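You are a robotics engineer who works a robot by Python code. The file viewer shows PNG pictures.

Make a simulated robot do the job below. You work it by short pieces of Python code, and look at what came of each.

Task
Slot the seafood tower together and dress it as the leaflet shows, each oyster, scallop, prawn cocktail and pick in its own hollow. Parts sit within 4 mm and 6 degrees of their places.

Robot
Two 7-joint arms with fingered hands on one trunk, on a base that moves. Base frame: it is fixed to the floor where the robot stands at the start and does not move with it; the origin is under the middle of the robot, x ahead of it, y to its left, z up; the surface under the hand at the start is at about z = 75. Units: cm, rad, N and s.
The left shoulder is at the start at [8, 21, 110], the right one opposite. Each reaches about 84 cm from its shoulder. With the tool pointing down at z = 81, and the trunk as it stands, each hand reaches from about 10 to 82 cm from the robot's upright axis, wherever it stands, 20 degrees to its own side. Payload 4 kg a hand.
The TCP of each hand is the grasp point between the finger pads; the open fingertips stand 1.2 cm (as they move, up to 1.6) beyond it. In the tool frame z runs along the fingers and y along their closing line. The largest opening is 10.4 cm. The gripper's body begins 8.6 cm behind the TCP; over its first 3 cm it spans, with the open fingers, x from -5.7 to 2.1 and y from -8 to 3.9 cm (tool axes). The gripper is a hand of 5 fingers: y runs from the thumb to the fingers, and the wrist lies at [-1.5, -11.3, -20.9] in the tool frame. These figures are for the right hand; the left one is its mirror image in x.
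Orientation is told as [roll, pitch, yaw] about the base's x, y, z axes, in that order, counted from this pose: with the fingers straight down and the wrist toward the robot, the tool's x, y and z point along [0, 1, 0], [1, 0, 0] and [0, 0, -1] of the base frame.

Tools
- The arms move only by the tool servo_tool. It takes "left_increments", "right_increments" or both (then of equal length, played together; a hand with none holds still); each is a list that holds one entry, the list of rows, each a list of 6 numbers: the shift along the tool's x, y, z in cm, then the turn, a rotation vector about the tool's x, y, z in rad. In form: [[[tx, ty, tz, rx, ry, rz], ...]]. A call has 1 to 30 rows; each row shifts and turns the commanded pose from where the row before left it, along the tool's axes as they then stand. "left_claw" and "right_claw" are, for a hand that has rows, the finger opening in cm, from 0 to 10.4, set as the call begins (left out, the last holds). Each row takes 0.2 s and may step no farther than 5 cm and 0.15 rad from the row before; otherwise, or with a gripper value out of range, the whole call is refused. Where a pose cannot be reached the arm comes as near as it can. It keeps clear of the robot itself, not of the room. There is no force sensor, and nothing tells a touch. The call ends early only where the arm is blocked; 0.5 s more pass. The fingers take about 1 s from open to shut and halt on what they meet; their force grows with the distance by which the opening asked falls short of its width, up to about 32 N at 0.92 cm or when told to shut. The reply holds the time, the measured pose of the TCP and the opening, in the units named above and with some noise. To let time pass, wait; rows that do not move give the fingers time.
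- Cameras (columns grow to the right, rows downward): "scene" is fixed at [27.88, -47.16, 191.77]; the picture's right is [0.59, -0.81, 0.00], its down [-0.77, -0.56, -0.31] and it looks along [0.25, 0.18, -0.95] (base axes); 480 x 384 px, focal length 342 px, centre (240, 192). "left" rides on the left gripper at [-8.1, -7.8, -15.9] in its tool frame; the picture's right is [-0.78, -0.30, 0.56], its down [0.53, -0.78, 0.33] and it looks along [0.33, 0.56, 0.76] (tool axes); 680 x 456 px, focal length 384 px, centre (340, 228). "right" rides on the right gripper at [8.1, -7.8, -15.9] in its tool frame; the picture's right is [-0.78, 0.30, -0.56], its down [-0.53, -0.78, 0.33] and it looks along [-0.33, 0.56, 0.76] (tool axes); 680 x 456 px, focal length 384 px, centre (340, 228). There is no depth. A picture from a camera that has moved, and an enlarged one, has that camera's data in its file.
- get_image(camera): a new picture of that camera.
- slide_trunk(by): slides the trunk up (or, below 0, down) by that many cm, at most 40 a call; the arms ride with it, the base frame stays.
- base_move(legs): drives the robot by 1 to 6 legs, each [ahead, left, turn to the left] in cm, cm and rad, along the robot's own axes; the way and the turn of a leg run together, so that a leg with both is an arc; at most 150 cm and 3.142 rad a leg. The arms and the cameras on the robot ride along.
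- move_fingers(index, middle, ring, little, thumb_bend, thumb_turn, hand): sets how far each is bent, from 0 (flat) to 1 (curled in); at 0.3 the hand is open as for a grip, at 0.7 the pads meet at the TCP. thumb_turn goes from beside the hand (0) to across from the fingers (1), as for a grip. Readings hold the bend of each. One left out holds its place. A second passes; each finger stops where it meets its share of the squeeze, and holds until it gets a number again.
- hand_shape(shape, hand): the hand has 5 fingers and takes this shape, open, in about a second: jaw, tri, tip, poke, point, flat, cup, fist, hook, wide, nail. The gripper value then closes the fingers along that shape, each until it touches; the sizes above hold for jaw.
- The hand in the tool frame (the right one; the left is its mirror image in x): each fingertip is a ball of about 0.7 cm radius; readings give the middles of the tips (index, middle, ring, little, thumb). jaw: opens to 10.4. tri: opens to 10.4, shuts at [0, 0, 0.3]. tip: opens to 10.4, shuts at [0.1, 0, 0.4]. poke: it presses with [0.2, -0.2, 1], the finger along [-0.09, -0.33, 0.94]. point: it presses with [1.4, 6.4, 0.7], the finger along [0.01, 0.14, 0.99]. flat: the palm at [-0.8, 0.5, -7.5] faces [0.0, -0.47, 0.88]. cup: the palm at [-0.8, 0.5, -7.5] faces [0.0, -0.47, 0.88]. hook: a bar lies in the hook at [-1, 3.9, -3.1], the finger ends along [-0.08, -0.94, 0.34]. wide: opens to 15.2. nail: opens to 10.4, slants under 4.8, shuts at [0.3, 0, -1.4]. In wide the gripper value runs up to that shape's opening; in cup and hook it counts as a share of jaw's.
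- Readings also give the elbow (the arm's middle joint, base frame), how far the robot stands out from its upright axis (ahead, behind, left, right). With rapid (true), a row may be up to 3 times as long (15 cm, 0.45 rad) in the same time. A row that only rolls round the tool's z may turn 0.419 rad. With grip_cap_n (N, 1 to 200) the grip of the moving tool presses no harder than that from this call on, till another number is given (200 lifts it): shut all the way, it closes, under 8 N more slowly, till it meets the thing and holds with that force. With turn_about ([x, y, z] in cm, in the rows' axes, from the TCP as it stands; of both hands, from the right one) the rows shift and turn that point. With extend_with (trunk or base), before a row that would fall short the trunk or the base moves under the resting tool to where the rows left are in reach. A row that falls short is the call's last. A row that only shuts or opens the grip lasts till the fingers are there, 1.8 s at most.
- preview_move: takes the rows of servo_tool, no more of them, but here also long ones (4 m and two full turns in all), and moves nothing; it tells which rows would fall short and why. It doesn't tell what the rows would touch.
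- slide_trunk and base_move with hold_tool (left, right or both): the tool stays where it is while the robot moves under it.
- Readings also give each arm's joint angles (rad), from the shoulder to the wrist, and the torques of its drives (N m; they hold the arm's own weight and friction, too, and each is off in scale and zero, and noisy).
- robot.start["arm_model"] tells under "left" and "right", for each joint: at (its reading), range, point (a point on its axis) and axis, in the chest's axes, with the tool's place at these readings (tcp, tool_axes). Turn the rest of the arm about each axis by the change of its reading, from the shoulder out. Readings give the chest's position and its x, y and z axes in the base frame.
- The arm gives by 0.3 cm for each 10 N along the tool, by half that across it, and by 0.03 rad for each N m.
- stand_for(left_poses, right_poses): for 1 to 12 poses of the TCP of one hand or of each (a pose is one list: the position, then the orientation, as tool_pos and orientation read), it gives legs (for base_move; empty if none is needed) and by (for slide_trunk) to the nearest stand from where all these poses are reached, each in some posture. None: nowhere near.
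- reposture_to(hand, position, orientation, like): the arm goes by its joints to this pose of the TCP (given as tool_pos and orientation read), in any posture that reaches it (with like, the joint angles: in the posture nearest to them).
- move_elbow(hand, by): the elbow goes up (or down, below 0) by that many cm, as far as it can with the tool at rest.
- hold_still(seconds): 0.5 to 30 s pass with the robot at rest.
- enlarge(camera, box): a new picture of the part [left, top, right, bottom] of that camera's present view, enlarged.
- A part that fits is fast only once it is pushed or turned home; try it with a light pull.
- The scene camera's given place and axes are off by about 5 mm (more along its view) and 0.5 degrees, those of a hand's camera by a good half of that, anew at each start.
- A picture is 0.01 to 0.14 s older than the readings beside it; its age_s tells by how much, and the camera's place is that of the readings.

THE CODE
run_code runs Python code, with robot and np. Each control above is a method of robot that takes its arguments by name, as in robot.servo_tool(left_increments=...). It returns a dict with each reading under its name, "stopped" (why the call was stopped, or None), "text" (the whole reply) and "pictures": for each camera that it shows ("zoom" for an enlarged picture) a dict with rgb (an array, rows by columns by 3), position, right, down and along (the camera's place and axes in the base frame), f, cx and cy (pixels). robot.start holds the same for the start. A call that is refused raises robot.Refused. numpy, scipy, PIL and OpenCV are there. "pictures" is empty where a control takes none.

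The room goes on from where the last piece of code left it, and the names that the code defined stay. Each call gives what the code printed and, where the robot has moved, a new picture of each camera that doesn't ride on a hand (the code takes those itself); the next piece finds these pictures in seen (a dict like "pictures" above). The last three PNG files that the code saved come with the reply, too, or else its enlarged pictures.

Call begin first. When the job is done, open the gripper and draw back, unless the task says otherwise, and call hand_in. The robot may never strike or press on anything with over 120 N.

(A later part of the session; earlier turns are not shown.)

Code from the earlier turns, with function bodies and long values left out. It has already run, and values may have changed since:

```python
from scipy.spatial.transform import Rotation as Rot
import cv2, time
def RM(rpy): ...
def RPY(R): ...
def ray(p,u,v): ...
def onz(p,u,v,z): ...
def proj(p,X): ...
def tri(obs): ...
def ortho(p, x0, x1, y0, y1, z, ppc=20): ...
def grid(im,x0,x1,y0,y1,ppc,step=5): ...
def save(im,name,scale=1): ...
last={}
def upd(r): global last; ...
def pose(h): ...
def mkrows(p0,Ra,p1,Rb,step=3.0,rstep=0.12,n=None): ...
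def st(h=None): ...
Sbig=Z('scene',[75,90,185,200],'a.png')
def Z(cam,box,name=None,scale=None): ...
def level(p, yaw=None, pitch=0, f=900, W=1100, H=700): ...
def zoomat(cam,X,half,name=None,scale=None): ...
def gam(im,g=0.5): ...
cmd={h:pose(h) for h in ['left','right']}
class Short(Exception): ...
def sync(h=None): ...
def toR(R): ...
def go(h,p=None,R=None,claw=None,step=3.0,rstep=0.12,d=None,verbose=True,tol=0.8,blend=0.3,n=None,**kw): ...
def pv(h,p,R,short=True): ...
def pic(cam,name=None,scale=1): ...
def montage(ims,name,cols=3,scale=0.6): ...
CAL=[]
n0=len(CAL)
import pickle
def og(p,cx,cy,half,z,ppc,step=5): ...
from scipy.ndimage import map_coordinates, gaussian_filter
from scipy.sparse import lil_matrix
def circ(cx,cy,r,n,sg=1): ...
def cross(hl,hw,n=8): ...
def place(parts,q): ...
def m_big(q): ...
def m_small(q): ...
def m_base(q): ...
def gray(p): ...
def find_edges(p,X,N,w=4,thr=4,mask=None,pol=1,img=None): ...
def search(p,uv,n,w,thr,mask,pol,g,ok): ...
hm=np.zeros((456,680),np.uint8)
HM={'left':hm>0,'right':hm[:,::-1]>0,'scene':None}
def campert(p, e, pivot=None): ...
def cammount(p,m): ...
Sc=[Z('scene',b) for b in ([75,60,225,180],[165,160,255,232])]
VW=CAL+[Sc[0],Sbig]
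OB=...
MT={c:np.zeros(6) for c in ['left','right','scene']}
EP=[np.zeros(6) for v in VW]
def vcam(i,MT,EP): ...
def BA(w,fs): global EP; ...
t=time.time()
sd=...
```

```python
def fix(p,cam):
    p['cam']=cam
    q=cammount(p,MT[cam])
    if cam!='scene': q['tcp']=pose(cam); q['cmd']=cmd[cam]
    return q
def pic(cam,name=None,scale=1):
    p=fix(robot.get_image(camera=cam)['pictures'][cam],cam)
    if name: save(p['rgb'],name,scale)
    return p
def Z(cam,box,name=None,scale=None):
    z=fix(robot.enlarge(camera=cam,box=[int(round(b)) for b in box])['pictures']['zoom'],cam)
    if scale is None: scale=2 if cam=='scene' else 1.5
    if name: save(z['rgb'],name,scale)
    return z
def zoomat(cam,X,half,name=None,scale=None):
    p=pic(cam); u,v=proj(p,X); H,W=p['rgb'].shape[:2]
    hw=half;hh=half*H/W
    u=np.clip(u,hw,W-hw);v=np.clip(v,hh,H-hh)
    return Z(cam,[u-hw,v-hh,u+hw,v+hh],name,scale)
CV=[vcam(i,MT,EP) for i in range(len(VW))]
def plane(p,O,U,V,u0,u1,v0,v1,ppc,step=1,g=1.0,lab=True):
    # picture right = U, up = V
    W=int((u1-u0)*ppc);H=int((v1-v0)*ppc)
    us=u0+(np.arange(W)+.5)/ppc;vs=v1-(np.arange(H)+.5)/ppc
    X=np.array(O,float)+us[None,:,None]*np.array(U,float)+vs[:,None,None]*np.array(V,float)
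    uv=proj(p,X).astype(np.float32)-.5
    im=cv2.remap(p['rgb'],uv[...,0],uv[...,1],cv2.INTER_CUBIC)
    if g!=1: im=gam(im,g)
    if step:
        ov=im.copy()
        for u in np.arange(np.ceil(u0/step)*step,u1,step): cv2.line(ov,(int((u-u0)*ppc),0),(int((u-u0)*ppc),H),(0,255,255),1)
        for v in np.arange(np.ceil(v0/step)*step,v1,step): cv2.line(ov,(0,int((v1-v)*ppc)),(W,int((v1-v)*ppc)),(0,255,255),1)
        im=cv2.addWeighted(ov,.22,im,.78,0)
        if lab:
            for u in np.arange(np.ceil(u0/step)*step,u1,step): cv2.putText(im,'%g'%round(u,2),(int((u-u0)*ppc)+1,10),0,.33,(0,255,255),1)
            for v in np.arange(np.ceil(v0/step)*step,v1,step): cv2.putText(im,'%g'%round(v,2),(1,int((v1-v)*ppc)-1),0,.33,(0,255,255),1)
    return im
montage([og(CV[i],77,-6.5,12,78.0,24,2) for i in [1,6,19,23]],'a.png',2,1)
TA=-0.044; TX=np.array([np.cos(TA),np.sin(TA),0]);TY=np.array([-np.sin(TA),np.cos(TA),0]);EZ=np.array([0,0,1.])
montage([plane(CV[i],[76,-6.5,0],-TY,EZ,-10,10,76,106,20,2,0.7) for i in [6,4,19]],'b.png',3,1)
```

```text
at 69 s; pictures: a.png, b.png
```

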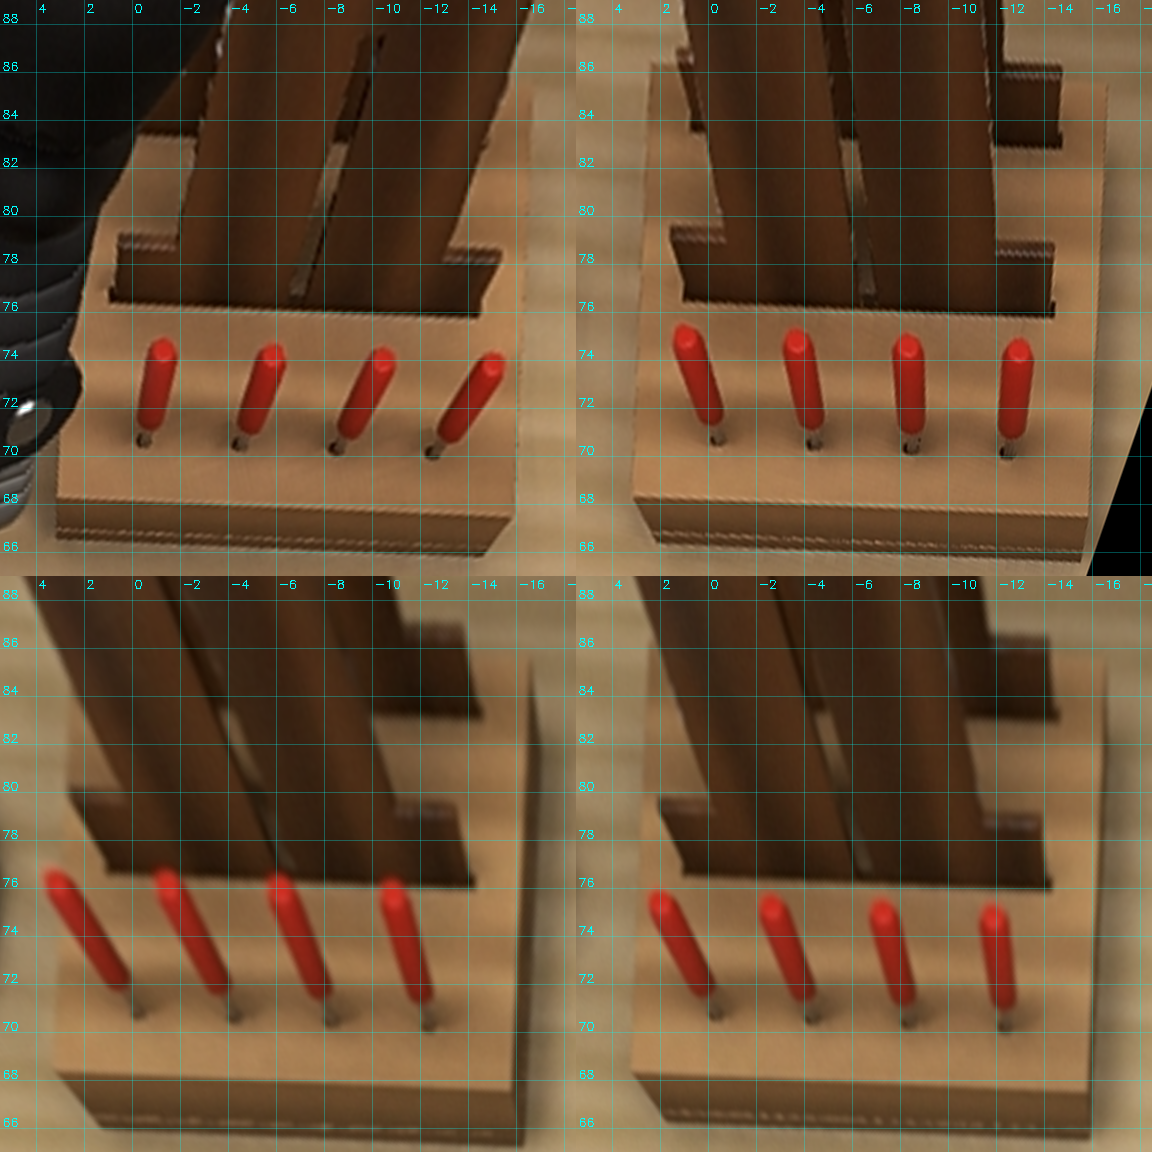

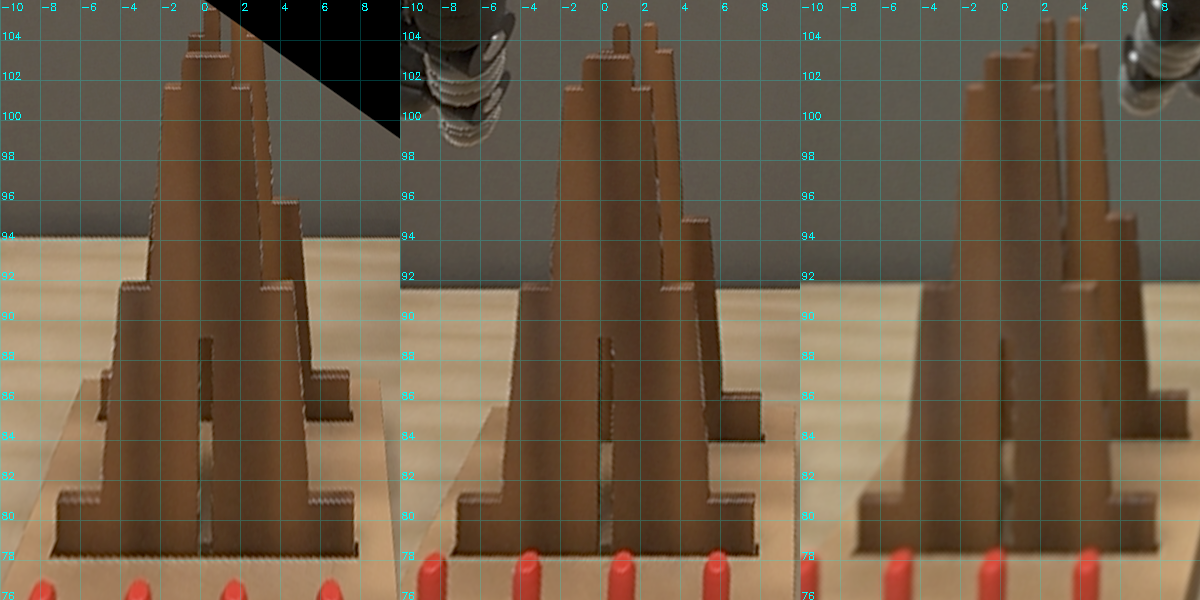

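```python
for p,R in [([30,50,100],[0,0,-1.5]),([25,48,95],[0,-0.1,-1.8]),([25,45,95],[0,0,-1.6]),([30,42,100],[0,0,-1.6])]:
    print(pv('left',p,R))
```

```text
True
True
True
True
at 69 s; pictures: scene
```

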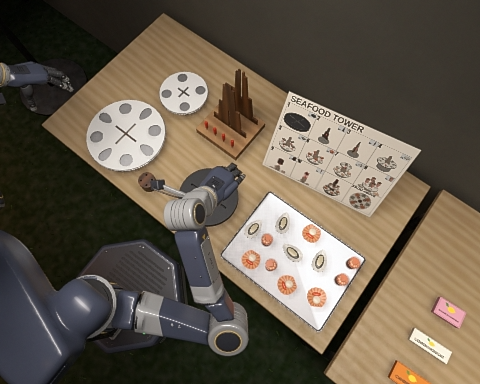

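```python
go('left',[25,48,95],[0,-0.1,-1.8])
p=pic('left'); print(p['position'],p['along']); st('left')
save(gam(p['rgb'],0.6),'a.png',1.5)
LB=p
```

```text
left at [25.06 48.08 95.15] err [0.06 0.08 0.15] rerr [-0.29  0.01  0.06] open 10.39
[ 19.65  58.96 109.8 ] [ 0.17 -0.7  -0.7 ]
left pos [25.06, 48.08, 95.15] rpy [0.001, -0.105, -1.799] open 10.39 q [1.73, 1.724, -1.606, 1.299, 2.365, -2.009, -2.084] elb [1.46, 50.04, 114.81]
at 72 s; pictures: scene, a.png
```

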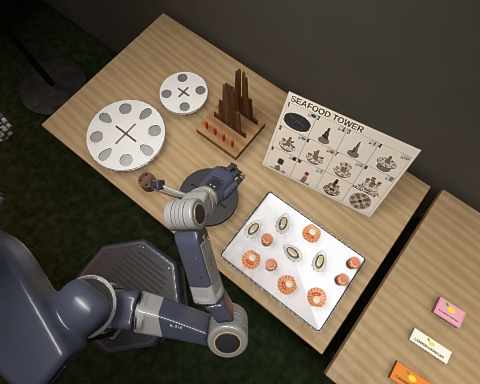

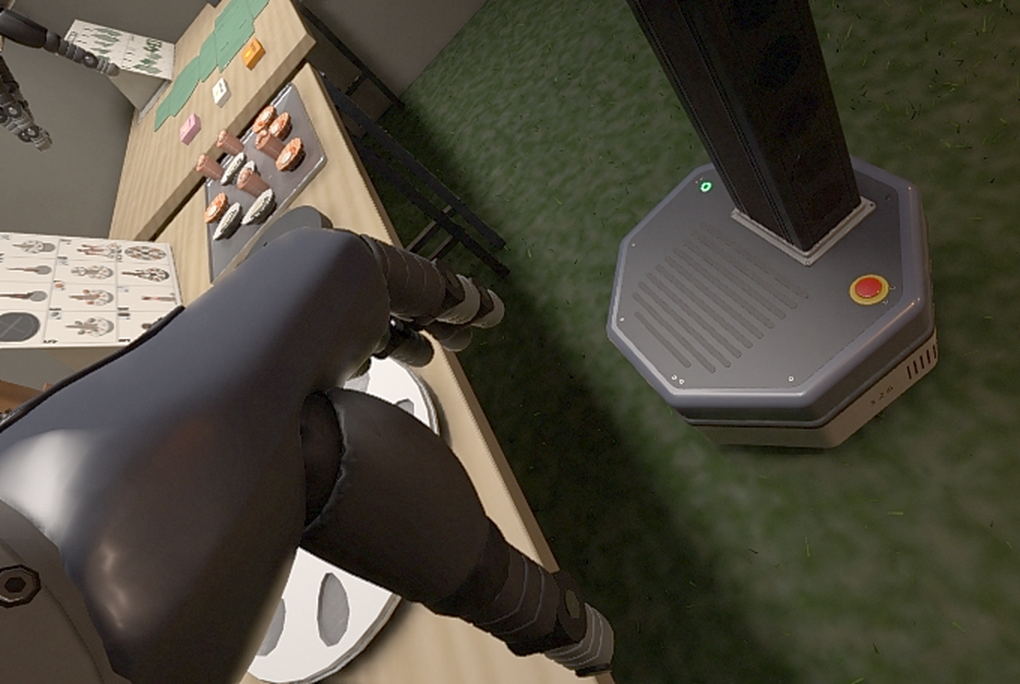

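```python
go('left',[40,35,105],[0,0,-0.5])
go('right',[56,-52,98],[0,-0.35,-0.2])
p=pic('right','a.png',1.5); print(p['position'])
```

```text
left at [ 39.49  35.42 104.43] err [-0.51  0.42 -0.57] rerr [-0.24 -0.06 -3.61] open 10.39
time_s: 74.8
left_tool_pos: [39.49, 35.42, 104.43]
left_orientation: [-0.003, -0.003, -0.563]
left_opening: 10.39
left_shape: jaw
left_bend: [0.3, 0.3, 0.3, 0.3, 0.3, 0.97]
left_fingertips: [[-0.6, 5.89, 0.34], [1.05, 5.82, 0.35], [2.82, 6.07, 0.01], [4.23, 5.74, -1.92], [0.05, -5.9, 0.21]]
left_joint angles: [1.698, 1.826, -1.178, 1.766, 2.155, -1.285, -0.382]
left_joint torques: [-2.29, 10.04, 3.54, -2.85, 0.35, 0.9, -0.3]
left_elbow: [2.25, 49.66, 116.74]
left hand out of reach, approached as far as the arm can: row 11 (row 11: the arm would meet the robot's body; short by 0.9 cm and 0.052 rad)
right_tool_pos: [47.94, -24.87, 104.01]
right_orientation: [-0.001, -0.099, 0.102]
right_opening: 10.37
right_shape: jaw
right_bend: [0.3, 0.3, 0.3, 0.3, 0.3, 0.97]
right_fingertips: [[0.61, 5.77, 0.33], [-1.01, 5.94, 0.43], [-2.81, 5.91, -0.02], [-4.33, 5.76, -1.92], [0.02, -5.94, 0.29]]
right_joint angles: [1.063, 1.48, -0.908, 1.934, 1.23, -1.635, 0.606]
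right_joint torques: [1.26, 10.21, 4.29, -0.1, -0.73, 0.95, -0.07]
right_elbow: [20.78, -47.84, 105.94]
left joints allow a turn about the tool's z of: [1.222, 0.0]
trunk travel left (down, up): [-47.5, 36.5]
robot x, y, heading: [-0.04, 0.14, -0.001]
stands out: [55.4, 27.0, 56.1, 55.3]
chest position: [0.13, 0.11, 109.78]
chest axes: [[1.0, 0.0, -0.0018], [0.0, 1.0, -0.0003], [0.0018, 0.0003, 1.0]]
Traceback (most recent call last):
  File "code21", line 2, in <module>
    go('left',[40,35,105],[0,0,-0.5])
    ~~^^^^^^^^^^^^^^^^^^^^^^^^^^^^^^^
  File "code14", line 26, in go
    sync(h); print(r['text']); raise Short('%s stopped=%s err=%s'%(h,r['stopped'],e))
                               ^^^^^^^^^^^^^^^^^^^^^^^^^^^^^^^^^^^^^^^^^^^^^^^^^^^^^^
Short: left stopped=None err=[-0.51  0.42 -0.57]
at 75 s; pictures: scene
```

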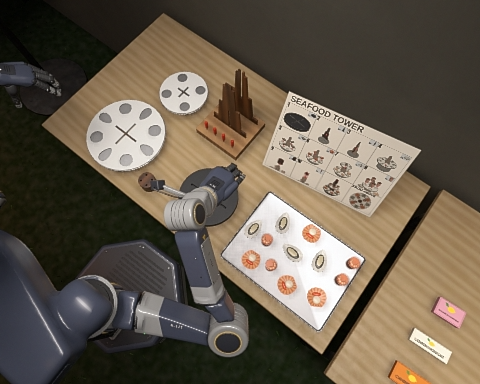

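```python
if pv('right',[56,-58,98],[0,-0.35,-0.2]):
    go('right',[56,-58,98],[0,-0.35,-0.2])
p=pic('right','a.png',1.5); print(p['position']); st()
```

```text
right at [ 55.91 -58.18  97.96] err [-0.09 -0.18 -0.04] rerr [0.05 0.22 0.06] open 10.37
[ 45.31 -48.02 110.05]
left pos [39.5, 35.37, 104.45] rpy [-0.003, -0.003, -0.563] open 10.39 q [1.695, 1.812, -1.175, 1.768, 2.143, -1.292, -0.38] elb [2.74, 50.39, 116.38]
right pos [55.91, -58.18, 97.96] rpy [0.0, -0.346, -0.199] open 10.37 q [1.33, 1.23, -0.869, 1.248, 1.117, -1.079, -0.169] elb [13.53, -48.51, 98.56]
at 78 s; pictures: scene, a.png
```

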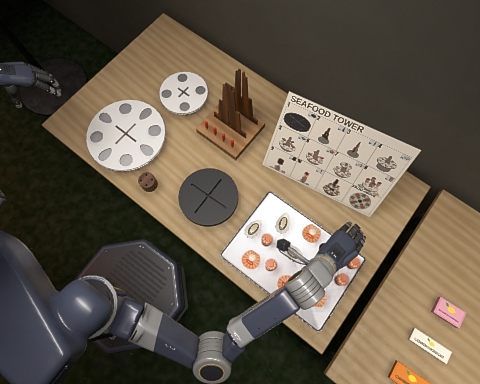

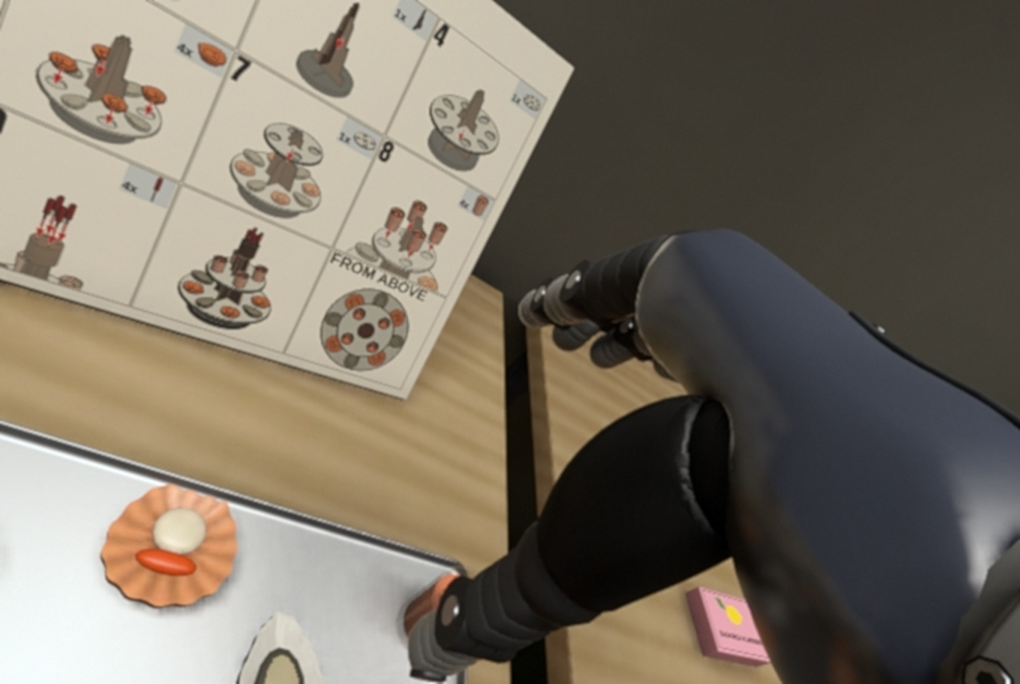

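```python
Z('right',[186,180,300,256],'a.png')
Z('right',[95,145,209,221],'b.png')
Z('right',[10,15,150,109],'c.png')
```

```text
at 78 s; pictures: a.png, b.png, c.png
```

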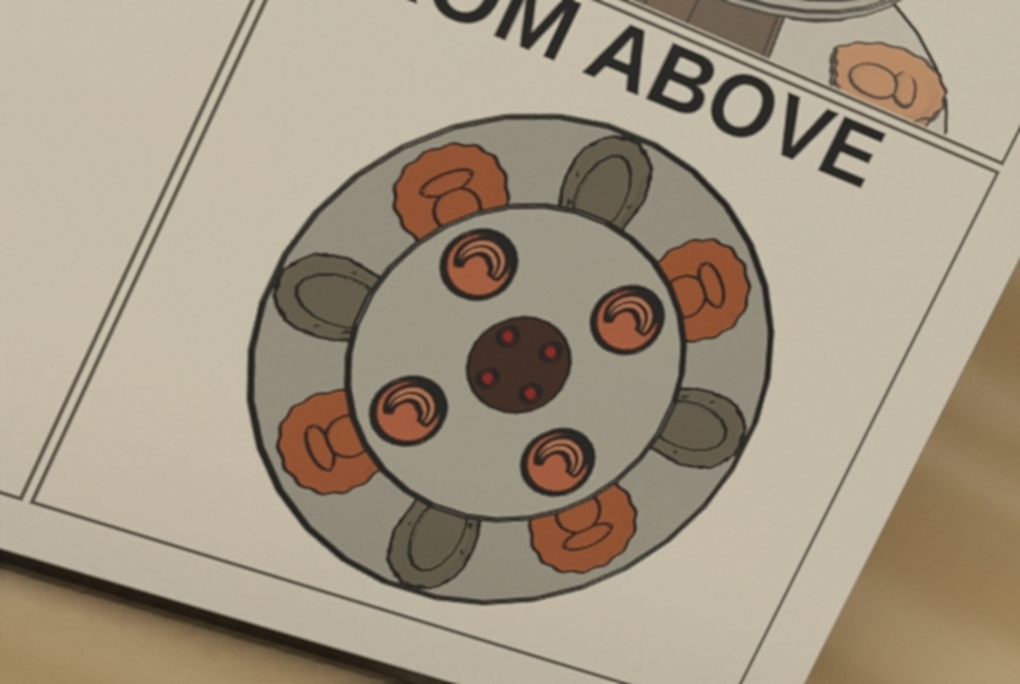

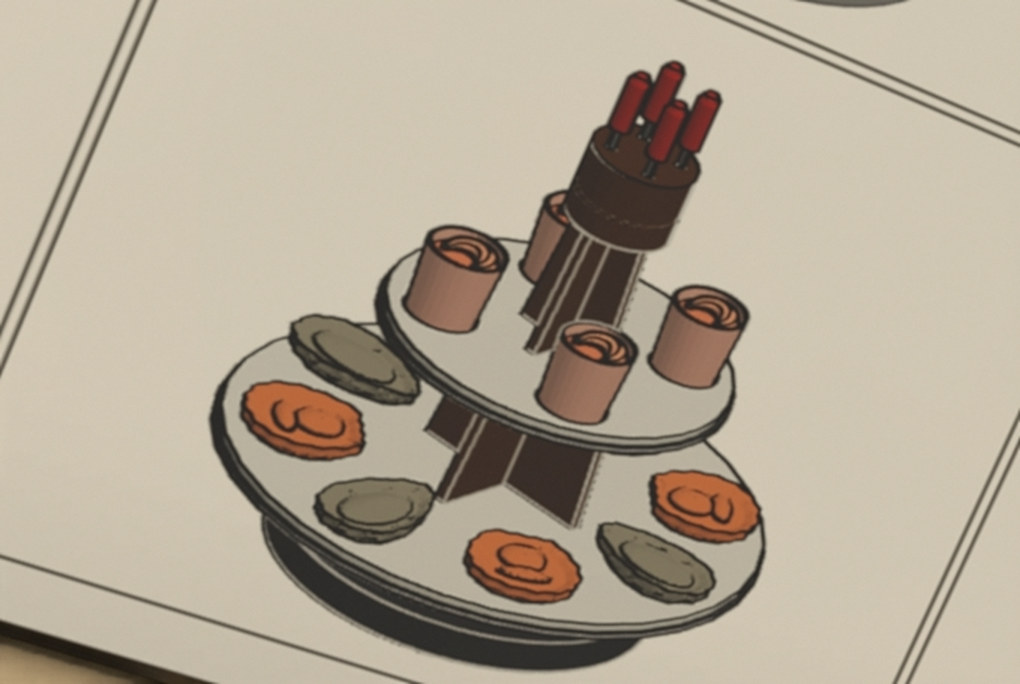

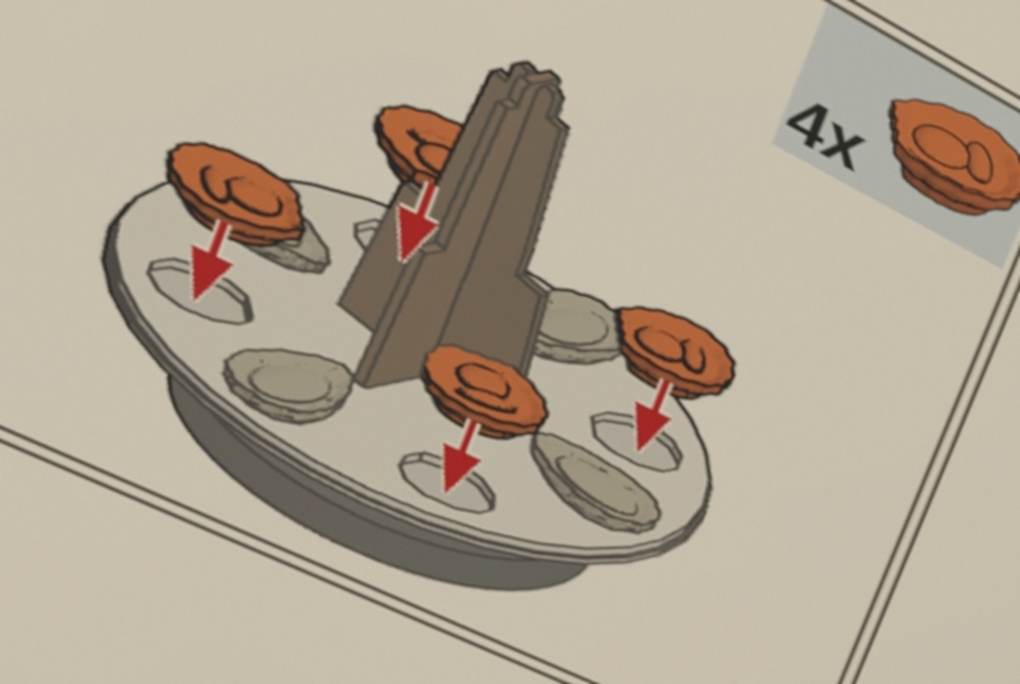

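```python
AM=robot.start['arm_model']
def chest():
    return np.array(last['chest position'],float),np.array(last['chest axes'],float).T
def rod(a,t):
    K=np.array([[0,-a[2],a[1]],[a[2],0,-a[0]],[-a[1],a[0],0]]); return np.eye(3)+np.sin(t)*K+(1-np.cos(t))*K@K
AMP={h:(np.array(AM[h]['point']),np.array(AM[h]['axis'])/np.linalg.norm(AM[h]['axis'],axis=1)[:,None],np.array(AM[h]['at']),np.array(AM[h]['tcp']),np.array(AM[h]['tool_axes']).T,np.array(AM[h]['range'])) for h in AM}
def fk(h,q,ch=None,full=False):
    P,A,at,tcp,TAx,rg=AMP[h]; c,C=chest() if ch is None else ch
    R=C.copy();t=c.copy();pts=[];axs=[]
    for i in range(7):
        pts.append(R@P[i]+t);axs.append(R@A[i])
        Ri=rod(A[i],q[i]-at[i]); t=t+R@(P[i]-Ri@P[i]); R=R@Ri
    if full: return R@tcp+t,R@TAx,np.array(pts),np.array(axs)
    return R@tcp+t,R@TAx
def ik(h,p,R,q0=None,ch=None,it=80,mar=0.08):
    rg=AMP[h][5]; q=np.array(last[h+'_joint angles'] if q0 is None else q0,float); R=toR(R); mid=rg.mean(1);hw=(rg[:,1]-rg[:,0])/2
    for k in range(it):
        t,Rc,pts,axs=fk(h,q,ch,True)
        e=np.r_[(np.array(p)-t)/25,Rot.from_matrix(R@Rc.T).as_rotvec()]
        J=np.vstack([np.cross(axs,t-pts).T/25,axs.T])
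        s=(q-mid)/hw; w=1/(1+30*np.abs(s)**10)
        Jp=(w[:,None]*J.T)@np.linalg.inv((J*w)@J.T+1e-3*np.eye(6))
        dq=Jp@e+(np.eye(7)-Jp@J)@(-0.15*s**5*(k<it-10))
        q=np.clip(q+dq*min(1,0.3/np.abs(dq).max()),rg[:,0]+mar,rg[:,1]-mar)
    t,Rc,pts,axs=fk(h,q,ch,True)
    e=np.r_[(np.array(p)-t)/25,Rot.from_matrix(R@Rc.T).as_rotvec()]
    return q,np.linalg.norm(e),np.abs((q-mid)/hw).max(),pts
for h in AM:
    t,R,pts,axs=fk(h,last[h+'_joint angles'],full=True); print(t,RPY(R),pts[3],pts[5]); st(h)
go('right',[48,-25,106],[0,0,0.2])
for s in ['tri','tip','nail','jaw']:
    upd(robot.hand_shape(shape=s,hand='right'))
    for c in [6,3,0.6]:
        r=upd(robot.servo_tool(right_increments=[[[0]*6]],right_claw=c)); print(s,c,r['right_opening'],r['right_bend'],r['right_fingertips'])
```

```text
[ 39.23  35.7  104.34] [-0.   -0.01 -0.56] [  2.53  50.01 116.18] [ 30.38  43.14 125.2 ]
left pos [39.5, 35.37, 104.45] rpy [-0.003, -0.003, -0.563] open 10.39 q [1.695, 1.812, -1.175, 1.768, 2.143, -1.292, -0.38] elb [2.74, 50.39, 116.38]
[ 55.71 -58.03  98.02] [ 0.   -0.35 -0.2 ] [ 13.16 -48.28  98.63] [ 37.94 -56.04 113.8 ]
right pos [55.91, -58.18, 97.96] rpy [0.0, -0.346, -0.199] open 10.37 q [1.33, 1.23, -0.869, 1.248, 1.117, -1.079, -0.169] elb [13.53, -48.51, 98.56]
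right at [ 48.12 -25.02 105.81] err [ 0.12 -0.02 -0.19] rerr [-0.4  -0.32 -0.06] open 10.37
tri 6 5.86 [0.47, 0.47, 0.95, 0.96, 0.48, 1.0] [[0.85, 3.73, 0.43], [-0.87, 3.62, 0.35], [-2.48, -0.63, -5.5], [-3.58, -0.76, -6.18], [-0.02, -3.84, 0.4]]
tri 3 2.91 [0.61, 0.61, 0.96, 0.97, 0.6, 1.0] [[0.86, 1.95, 0.31], [-0.91, 1.96, 0.27], [-2.55, -0.73, -5.54], [-3.71, -0.84, -6.29], [0.02, -1.73, 0.05]]
tri 0.6 0.54 [0.7, 0.69, 0.95, 0.96, 0.69, 1.0] [[0.75, 0.95, 0.31], [-0.9, 0.86, 0.29], [-2.55, -0.73, -5.54], [-3.59, -0.85, -6.22], [-0.04, -0.78, 0.22]]
tip 6 5.83 [0.47, 0.93, 0.95, 0.96, 0.47, 1.0] [[-0.06, 3.58, 0.47], [-0.85, -0.45, -4.72], [-2.52, -0.64, -5.5], [-3.77, -0.81, -6.18], [0.04, -3.82, 0.33]]
tip 3 2.86 [0.58, 0.93, 0.95, 0.96, 0.59, 1.0] [[-0.08, 2.2, 0.44], [-0.85, -0.45, -4.72], [-2.52, -0.64, -5.5], [-3.55, -0.86, -6.2], [0.0, -2.37, 0.24]]
tip 0.6 0.92 [0.71, 0.94, 0.96, 0.97, 0.68, 1.0] [[0.19, 0.69, 0.21], [-0.88, -0.35, -4.94], [-2.51, -0.75, -5.52], [-3.7, -0.85, -6.27], [0.01, -0.53, 0.18]]
nail 6 5.99 [0.51, 0.93, 0.95, 0.96, 0.38, 1.0] [[-0.01, 3.69, -0.51], [-0.89, -0.28, -4.75], [-2.51, -0.75, -5.52], [-3.62, -0.79, -6.16], [-0.01, -3.79, -0.57]]
nail 3 2.97 [0.7, 0.93, 0.95, 0.96, 0.5, 1.0] [[0.16, 2.22, -1.42], [-0.88, -0.44, -4.69], [-2.5, -0.71, -5.42], [-3.54, -0.82, -6.17], [0.18, -2.28, -1.51]]
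nail 0.6 0.51 [0.75, 0.93, 0.95, 0.96, 0.5, 1.0] [[0.38, 0.95, -1.32], [-0.88, -0.44, -4.69], [-2.5, -0.71, -5.42], [-3.59, -0.74, -6.21], [0.22, -1.01, -1.62]]
jaw 6 6.01 [0.47, 0.47, 0.47, 0.47, 0.47, 1.0] [[0.6, 3.63, 0.45], [-1.15, 3.68, 0.42], [-2.65, 3.75, 0.09], [-4.17, 3.9, -1.2], [-0.03, -3.7, 0.3]]
jaw 3 2.93 [0.59, 0.59, 0.59, 0.58, 0.59, 1.0] [[0.6, 2.19, 0.48], [-1.07, 2.16, 0.32], [-2.69, 2.16, 0.01], [-4.16, 2.48, -1.18], [0.04, -2.28, 0.29]]
jaw 0.6 0.74 [0.7, 0.69, 0.67, 0.67, 0.67, 1.0] [[0.56, 0.75, 0.31], [-1.11, 0.92, 0.35], [-2.79, 1.09, 0.03], [-4.31, 1.25, -1.22], [-0.02, -0.47, 0.12]]
at 101 s; pictures: scene
```

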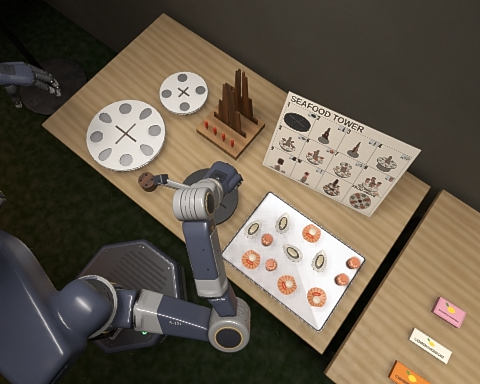

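```python
def camtool(h):
    s=1 if h=='right' else -1
    pos=np.array([8.1*s,-7.8,-15.9]); al=np.array([-0.333*s,0.558,0.76]); rt=np.array([-0.777,0.296*s,-0.556*s]); dn=np.cross(al,rt)
    return pos,rt,dn,al
# better values from the calibration views
CT={}
for h in ['left','right']:
    a=[]
    for v in CAL:
        if v['cam']==h:
            q=cammount(v,MT[h]); t,R=v['tcp']; a.append([R.T@(q['position']-t),R.T@q['right'],R.T@q['down'],R.T@q['along']])
    a=np.mean(a,0); U,_,Vt=np.linalg.svd(a[1:]); a[1:]=U@Vt; CT[h]=a; print(h,np.round(a,3).tolist())
def look(h,X,C,uv=None,rolls=None,ch=None,top=4):
    if uv is None: uv=(470,170) if h=='left' else (210,170)
    pos,rt,dn,al=CT[h]; dt=al+rt*(uv[0]-340)/384+dn*(uv[1]-228)/384; dt/=np.linalg.norm(dt)
    d=np.array(X,float)-C; d/=np.linalg.norm(d)
    Ra=Rot.align_vectors([d],[dt])[0].as_matrix(); out=[]
    for a in np.arange(0,2*np.pi,0.2):
        R=rod(d,a)@Ra; p=np.array(C)-R@pos
        q,e,m,pts=ik(h,p,R,ch=ch,it=40)
        if e<0.01: out.append((m+0.05*np.abs(q-last[h+'_joint angles']).max(),p,R,q,pts))
    out.sort(key=lambda t:t[0])
    for o in out[:top]: print(round(o[0],2),'tcp',o[1],'rpy',RPY(o[2]),'q',o[3],'elb',o[4][3],'wr',o[4][5])
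    return [(o[1],o[2],o[3]) for o in out]
upd(robot.hand_shape(shape='tri',hand='right'))
go('right',[50,-20,104],[0,0,0],claw=0.6)
o=look('left',[50,-20,108],[48,25,108])
```

```text
left [[-7.949, -7.821, -15.72], [-0.778, -0.296, 0.554], [0.536, -0.774, 0.339], [0.329, 0.56, 0.76]]
right [[8.012, -7.488, -15.568], [-0.775, 0.303, -0.555], [-0.539, -0.775, 0.33], [-0.33, 0.555, 0.764]]
right at [ 50.02 -20.07 104.01] err [ 0.02 -0.07  0.01] rerr [-0.06 -0.34 -0.29] open 4.75
0.76 tcp [48.78  7.68 99.57] rpy [-1.43 -0.19 -0.54] q [ 0.69  0.76 -0.74  1.36  2.02 -1.38  0.13] elb [22.34 34.8  86.89] wr [49.73 31.5  98.86]
0.76 tcp [50.46  7.76 99.74] rpy [-1.31 -0.35 -0.57] q [ 0.62  0.8  -0.67  1.28  2.02 -1.4  -0.08] elb [23.98 34.18 87.62] wr [51.5  31.58 99.44]
0.76 tcp [47.11  7.61 99.74] rpy [-1.54 -0.02 -0.53] q [ 0.77  0.73 -0.81  1.44  2.02 -1.36  0.34] elb [20.73 35.44 86.34] wr [47.87 31.42 98.64]
0.76 tcp [ 45.51   7.54 100.23] rpy [-1.65  0.15 -0.53] q [ 0.85  0.7  -0.88  1.52  2.02 -1.35  0.57] elb [19.23 36.08 85.97] wr [46.01 31.33 98.8 ]
at 103 s; pictures: scene
```

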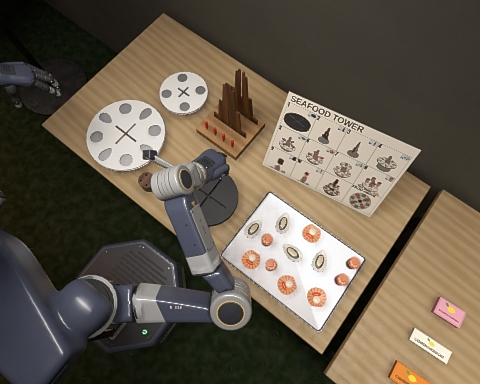

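```python
if pv('left',[47,10,101],[-1.54,0,-0.53]): go('left',[47,10,101],[-1.54,0,-0.53])
st()
ims=[]
for c in [0.6,4,10.4]:
    upd(robot.servo_tool(right_increments=[[[0]*6]],right_claw=c)); upd(robot.hold_still(seconds=1))
    t,R=pose('right'); z=zoomat('left',t+[-3,0,6],140)
    ims.append(plane(z,t,R[:,1],-R[:,2],-14,10,-3,21,24,2,0.55))
montage(ims,'a.png',2,1)
pic('left','b.png')
```

```text
left at [ 47.01  10.17 101.08] err [0.01 0.17 0.08] rerr [-0.18  0.04 -0.  ] open 10.39
left pos [47.01, 10.17, 101.08] rpy [-1.543, -0.001, -0.53] open 10.39 q [1.025, 1.051, -1.309, 1.428, 2.494, -1.173, 0.155] elb [19.76, 44.04, 94.97]
right pos [50.01, -20.07, 104.04] rpy [0.002, -0.008, 0.001] open 0.67 q [0.866, 1.609, -1.012, 1.82, 1.218, -1.693, 0.838] elb [26.06, -45.06, 110.19]
at 116 s; pictures: scene, a.png, b.png
```

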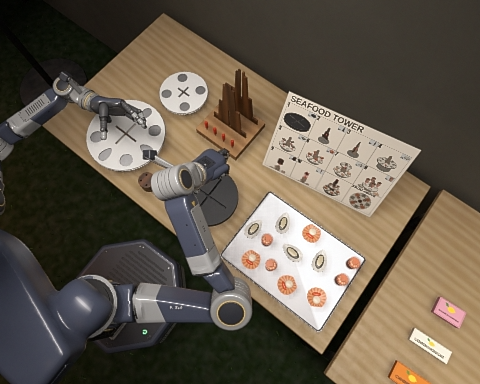

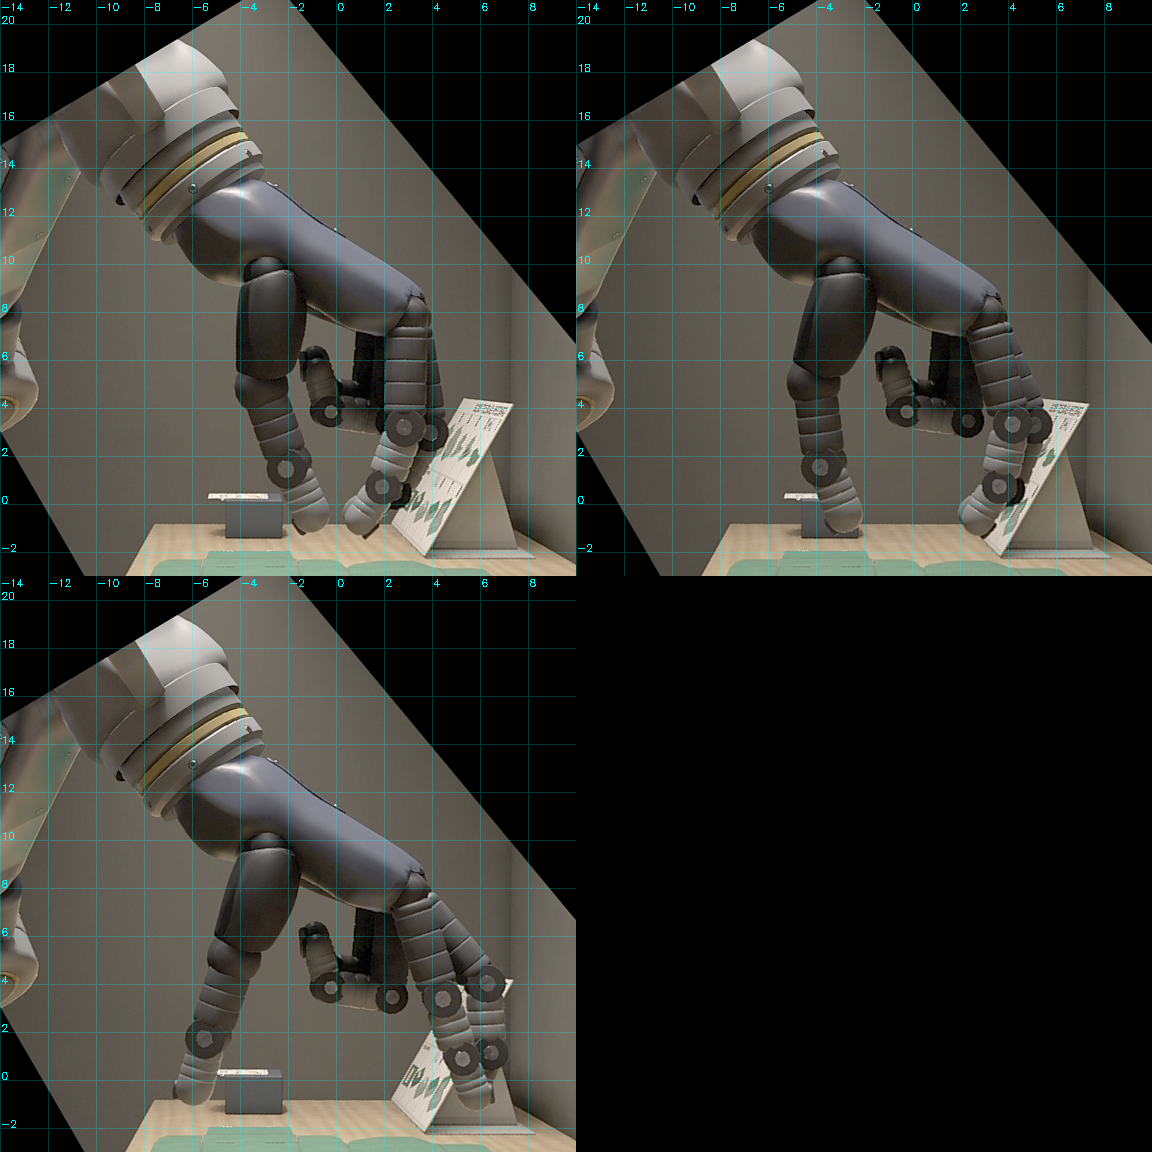

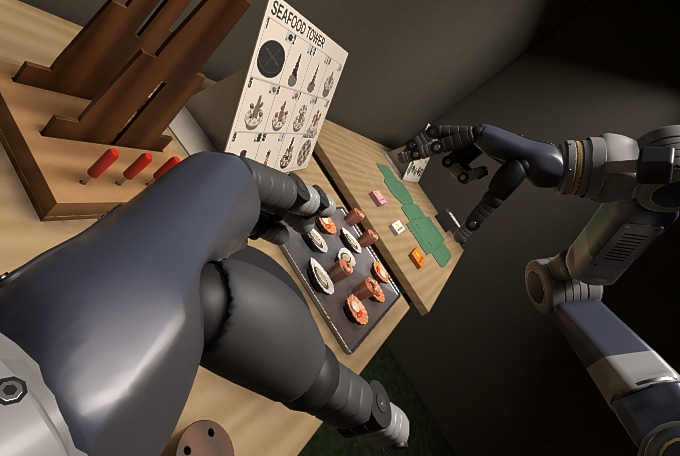

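```python
def chs(x,y,z,hd=0): return np.array([x+0.2,y,z]),rod(EZ,hd)
for bx,by,bz in [(10,0,120),(14,0,120),(14,0,112),(14,0,128),(14,-8,120),(14,6,120)]:
    print('stand',bx,by,bz)
    for h,p,R in [('right',[83.7,-7.1,100.7],[0,0,-0.044]),('right',[50.1,-16.5,102],[0,0,0]),('right',[76.5,-6.8,100.7],[0,0,-0.044]),('right',[50.1,-16.5,102],[0,0,1.57]),('left',[83.7,-7.1,100.7],[0,0,-0.044]),('left',[50.1,-16.5,102],[0,0,-1.57])]:
        q,e,m,pts=ik(h,p,R,ch=chs(bx,by,bz)); print('  ',h,p,R,'e %.3f m %.2f'%(e,m),q,pts[3])
```

```text
stand 10 0 120
   right [83.7, -7.1, 100.7] [0, 0, -0.044] e 0.000 m 0.60 [ 0.04  1.44 -1.04  0.63  0.72 -1.2   0.58] [ 47.45 -23.74 115.13]
   right [50.1, -16.5, 102] [0, 0, 0] e 0.000 m 0.78 [ 1.02  1.65 -1.46  2.29  1.08 -1.42  1.32] [ 32.02 -47.3  122.22]
   right [76.5, -6.8, 100.7] [0, 0, -0.044] e 0.000 m 0.66 [ 0.26  1.44 -1.3   1.11  0.84 -1.32  0.87] [ 46.12 -30.35 115.67]
   right [50.1, -16.5, 102] [0, 0, 1.57] e 0.000 m 0.71 [ 1.07  1.41 -1.33  1.79  1.95 -1.42 -0.86] [ 30.48 -47.63 114.75]
   left [83.7, -7.1, 100.7] [0, 0, -0.044] e 0.169 m 0.94 [-0.44  1.59 -1.35  0.11  1.06 -1.01  0.5 ] [ 45.96  10.28 120.24]
   left [50.1, -16.5, 102] [0, 0, -1.57] e 0.000 m 0.60 [ 0.01  1.41 -1.28  1.42  1.5  -1.2  -0.22] [ 47.44  23.46 114.68]
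stand 14 0 120
   right [83.7, -7.1, 100.7] [0, 0, -0.044] e 0.000 m 0.64 [ 0.18  1.42 -1.18  0.92  0.78 -1.29  0.74] [ 50.69 -27.86 114.77]
   right [50.1, -16.5, 102] [0, 0, 0] e 0.000 m 0.89 [ 1.06  1.68 -1.44  2.43  1.11 -1.45  1.41] [ 34.81 -47.81 123.2 ]
   right [76.5, -6.8, 100.7] [0, 0, -0.044] e 0.000 m 0.67 [ 0.35  1.49 -1.41  1.31  0.91 -1.35  1.01] [ 49.29 -33.01 117.29]
   right [50.1, -16.5, 102] [0, 0, 1.57] e 0.000 m 0.70 [ 1.17  1.39 -1.33  1.94  1.96 -1.41 -0.8 ] [ 31.7  -48.68 114.32]
   left [83.7, -7.1, 100.7] [0, 0, -0.044] e 0.000 m 0.62 [-0.23  1.54 -1.34  0.52  0.92 -1.17  0.76] [ 51.58  16.35 118.6 ]
   left [50.1, -16.5, 102] [0, 0, -1.57] e 0.000 m 0.59 [ 0.02  1.41 -1.3   1.56  1.45 -1.19 -0.08] [ 51.44  23.8  114.79]
stand 14 0 112
   right [83.7, -7.1, 100.7] [0, 0, -0.044] e 0.000 m 0.69 [ 0.16  1.59 -1.17  0.86  0.91 -1.38  0.69] [ 51.3  -27.3  111.91]
   right [50.1, -16.5, 102] [0, 0, 0] e 0.000 m 0.81 [ 1.08  1.83 -1.06  2.32  1.49 -1.59  1.3 ] [ 34.24 -47.43 118.73]
   right [76.5, -6.8, 100.7] [0, 0, -0.044] e 0.000 m 0.72 [ 0.33  1.66 -1.34  1.26  1.06 -1.44  0.95] [ 49.56 -32.49 114.34]
   right [50.1, -16.5, 102] [0, 0, 1.57] e 0.000 m 0.76 [ 1.11  1.55 -1.12  1.87  2.13 -1.52 -0.7 ] [ 33.6  -48.49 110.53]
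   left [83.7, -7.1, 100.7] [0, 0, -0.044] e 0.000 m 0.70 [-0.27  1.66 -1.21  0.43  0.89 -1.28  0.66] [ 51.26  14.89 114.11]
   left [50.1, -16.5, 102] [0, 0, -1.57] e 0.000 m 0.67 [-0.02  1.56 -1.16  1.5   1.57 -1.33 -0.05] [ 51.96  22.41 110.92]
stand 14 0 128
   right [83.7, -7.1, 100.7] [0, 0, -0.044] e 0.000 m 0.59 [ 0.16  1.24 -1.15  0.9   0.63 -1.18  0.75] [ 49.41 -27.19 117.63]
   right [50.1, -16.5, 102] [0, 0, 0] e 0.000 m 0.87 [ 1.07  1.42 -1.83  2.41  0.64 -1.41  1.44] [ 34.65 -47.77 124.02]
   right [76.5, -6.8, 100.7] [0, 0, -0.044] e 0.000 m 0.64 [ 0.34  1.23 -1.36  1.29  0.66 -1.29  0.98] [ 47.85 -32.14 117.84]
   right [50.1, -16.5, 102] [0, 0, 1.57] e 0.000 m 0.66 [ 1.22  1.22 -1.54  1.93  1.76 -1.32 -0.92] [ 29.84 -47.93 117.73]
   left [83.7, -7.1, 100.7] [0, 0, -0.044] e 0.000 m 0.64 [-0.24  1.41 -1.38  0.49  0.88 -1.03  0.81] [ 51.11  16.07 122.82]
   left [50.1, -16.5, 102] [0, 0, -1.57] e 0.000 m 0.56 [ 0.05  1.27 -1.44  1.55  1.34 -1.05 -0.12] [ 50.36  24.61 118.81]
stand 14 -8 120
   right [83.7, -7.1, 100.7] [0, 0, -0.044] e 0.000 m 0.64 [-0.05  1.44 -1.15  0.74  0.72 -1.29  0.8 ] [ 51.66 -29.1  115.53]
   right [50.1, -16.5, 102] [0, 0, 0] e 0.000 m 0.81 [ 0.61  1.79 -1.51  2.32  1.13 -1.57  1.74] [ 44.84 -47.24 126.42]
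   right [76.5, -6.8, 100.7] [0, 0, -0.044] e 0.000 m 0.69 [ 0.12  1.51 -1.42  1.16  0.88 -1.38  1.1 ] [ 51.42 -34.32 117.92]
   right [50.1, -16.5, 102] [0, 0, 1.57] e 0.000 m 0.66 [ 0.91  1.37 -1.32  1.97  1.81 -1.32 -0.54] [ 38.34 -53.21 113.72]
   left [83.7, -7.1, 100.7] [0, 0, -0.044] e 0.000 m 0.60 [ 0.04  1.5  -1.34  0.8   0.93 -1.2   0.75] [ 51.74  16.34 117.59]
   left [50.1, -16.5, 102] [0, 0, -1.57] e 0.000 m 0.60 [ 0.3   1.4  -1.32  1.77  1.54 -1.21 -0.14] [ 49.59  23.64 114.5 ]
stand 14 6 120
   right [83.7, -7.1, 100.7] [0, 0, -0.044] e 0.000 m 0.64 [ 0.32  1.4  -1.17  0.99  0.82 -1.28  0.65] [ 49.25 -25.91 114.15]
   right [50.1, -16.5, 102] [0, 0, 0] e 0.000 m 0.89 [ 1.39  1.54 -1.38  2.42  1.14 -1.39  1.05] [ 25.46 -44.66 118.79]
   right [76.5, -6.8, 100.7] [0, 0, -0.044] e 0.000 m 0.66 [ 0.51  1.46 -1.38  1.38  0.92 -1.32  0.91] [ 46.91 -31.16 116.38]
   right [50.1, -16.5, 102] [0, 0, 1.57] e 0.000 m 0.74 [ 1.32  1.43 -1.35  1.87  2.05 -1.48 -1.  ] [ 27.41 -44.01 115.34]
   left [83.7, -7.1, 100.7] [0, 0, -0.044] e 0.059 m 0.94 [-0.53  1.59 -1.37  0.11  0.99 -1.07  0.66] [ 48.85  13.76 120.13]
   left [50.1, -16.5, 102] [0, 0, -1.57] e 0.000 m 0.59 [-0.18  1.42 -1.28  1.37  1.41 -1.18 -0.08] [ 51.42  23.87 115.08]
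at 116 s; pictures: none, as the robot has not moved
```

```python
def trunk(by,**kw):
    z0={h:pose(h) for h in cmd}
    r=upd(robot.slide_trunk(by=by,**kw)); 
    if r['stopped']: print('STOPPED',r['text'])
    sync(); print('trunk',r['chest position'],r['trunk travel left (down, up)']); return r
def base(legs,**kw):
    r=upd(robot.base_move(legs=legs,**kw))
    if r['stopped']: print('STOPPED',r['text'])
    sync(); print('base',r['robot x, y, heading'],r['chest position']); return r
def claw(h,c,wait=0.6,**kw):
    r=upd(robot.servo_tool(**{h+'_increments':[[[0]*6]],h+'_claw':c},**kw))
    if wait: r=upd(robot.hold_still(seconds=wait))
    print(h,'open',r[h+'_opening'],r[h+'_bend'],r[h+'_fingertips']); return r
def shape(h,s): return upd(robot.hand_shape(shape=s,hand=h))
trunk(10)
r=base([[11,0,0]]); print(r['text'])
```

```text
trunk [0.47, -0.06, 119.74] [-57.5, 26.5]
base [10.49, 0.03, 0.0] [11.18, -0.02, 119.82]
time_s: 120.0
left_tool_pos: [57.71, 10.32, 111.21]
left_orientation: [-1.542, 0.0, -0.529]
left_opening: 10.39
left_shape: jaw
left_bend: [0.3, 0.3, 0.3, 0.3, 0.3, 0.97]
left_fingertips: [[-0.6, 5.89, 0.34], [1.05, 5.82, 0.35], [2.82, 6.07, 0.01], [4.23, 5.74, -1.92], [0.05, -5.9, 0.21]]
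left_joint angles: [1.023, 1.047, -1.292, 1.433, 2.48, -1.178, 0.171]
left_joint torques: [-1.76, 11.72, 3.21, 2.65, 1.12, 0.5, -0.28]
left_elbow: [30.37, 44.14, 104.11]
right_tool_pos: [60.78, -20.1, 114.01]
right_orientation: [0.002, -0.006, -0.001]
right_opening: 9.81
right_shape: tri
right_bend: [0.31, 0.3, 0.95, 0.96, 0.33, 0.98]
right_fingertips: [[0.84, 5.69, 0.4], [-0.88, 5.9, 0.37], [-2.51, -0.73, -5.55], [-3.6, -0.81, -6.19], [0.0, -5.93, 0.16]]
right_joint angles: [0.864, 1.616, -1.007, 1.817, 1.223, -1.698, 0.836]
right_joint torques: [1.09, 11.32, 4.89, -0.71, -0.71, 0.65, -0.05]
right_elbow: [37.06, -45.12, 120.01]
trunk travel left (down, up): [-57.3, 26.7]
robot x, y, heading: [10.49, 0.03, 0.0]
stands out: [57.6, 27.0, 51.2, 52.4]
chest position: [11.18, -0.02, 119.82]
chest axes: [[1.0, 0.0, -0.0027], [0.0, 1.0, -0.0001], [0.0027, 0.0001, 1.0]]
at 120 s; pictures: scene
```

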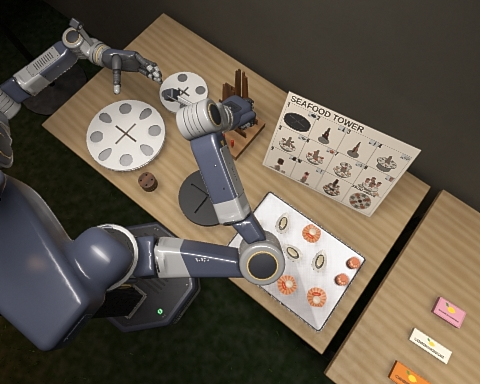

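```python
go('right',[83.7,-7.1,111],[0,0,-0.044],claw=4)
o=look('left',[83.5,-7,101],[83,30,106])
```

```text
right at [ 83.65  -7.18 111.33] err [-0.05 -0.08  0.33] rerr [-0.01 -0.11  0.  ] open 4.03
0.9 tcp [ 74.93  12.52 105.08] rpy [-3.    1.13 -1.45] q [ 0.41  1.22 -0.8   0.38  2.09 -1.69  1.4 ] elb [ 43.65  33.45 107.41] wr [ 73.57  36.29 106.43]
0.9 tcp [ 74.81  12.75 103.41] rpy [-2.58  1.07 -1.1 ] q [ 0.37  1.22 -0.76  0.27  2.05 -1.7   1.13] elb [ 44.2   32.42 107.56] wr [ 73.84  36.54 104.59]
0.92 tcp [ 75.38  12.31 106.69] rpy [ 2.83  1.11 -1.84] q [ 0.42  1.23 -0.81  0.42  2.11 -1.69  1.65] elb [ 43.68  33.85 107.92] wr [ 73.67  36.04 108.27]
0.93 tcp [ 76.14  12.12 108.17] rpy [ 2.45  1.03 -2.14] q [ 0.41  1.27 -0.81  0.41  2.13 -1.71  1.88] elb [ 44.17  33.73 108.91] wr [ 74.14  35.81 110.07]
at 122 s; pictures: scene
```

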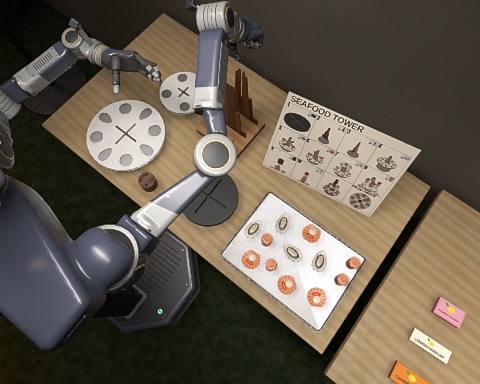

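```python
o=look('left',[83.5,-7,101],[70,28,110],top=3)
p,R,q=o[0]
if pv('left',p,R): go('left',p,R)
zl=zoomat('left',[82,-7,102],110,'a.png')
zr=zoomat('right',[82,-7,102],110,'b.png')
```

```text
0.68 tcp [70.53 11.77 99.62] rpy [-1.6   0.52 -0.16] q [ 0.76  0.86 -0.96  1.12  1.87 -1.13  0.7 ] elb [33.58 37.48 98.67] wr [ 63.08  34.1  103.39]
0.69 tcp [71.76 12.47 98.72] rpy [-1.49  0.35 -0.16] q [ 0.7   0.87 -0.88  1.01  1.88 -1.15  0.44] elb [34.87 36.58 98.95] wr [ 64.65  34.88 102.73]
0.69 tcp [73.16 13.17 98.1 ] rpy [-1.39  0.18 -0.18] q [ 0.63  0.91 -0.8   0.89  1.88 -1.19  0.19] elb [36.41 35.67 99.55] wr [ 66.34  35.61 102.42]
left at [70.62 11.57 99.73] err [ 0.09 -0.2   0.11] rerr [0.11 0.15 0.11] open 10.39
at 125 s; pictures: scene, a.png, b.png
```

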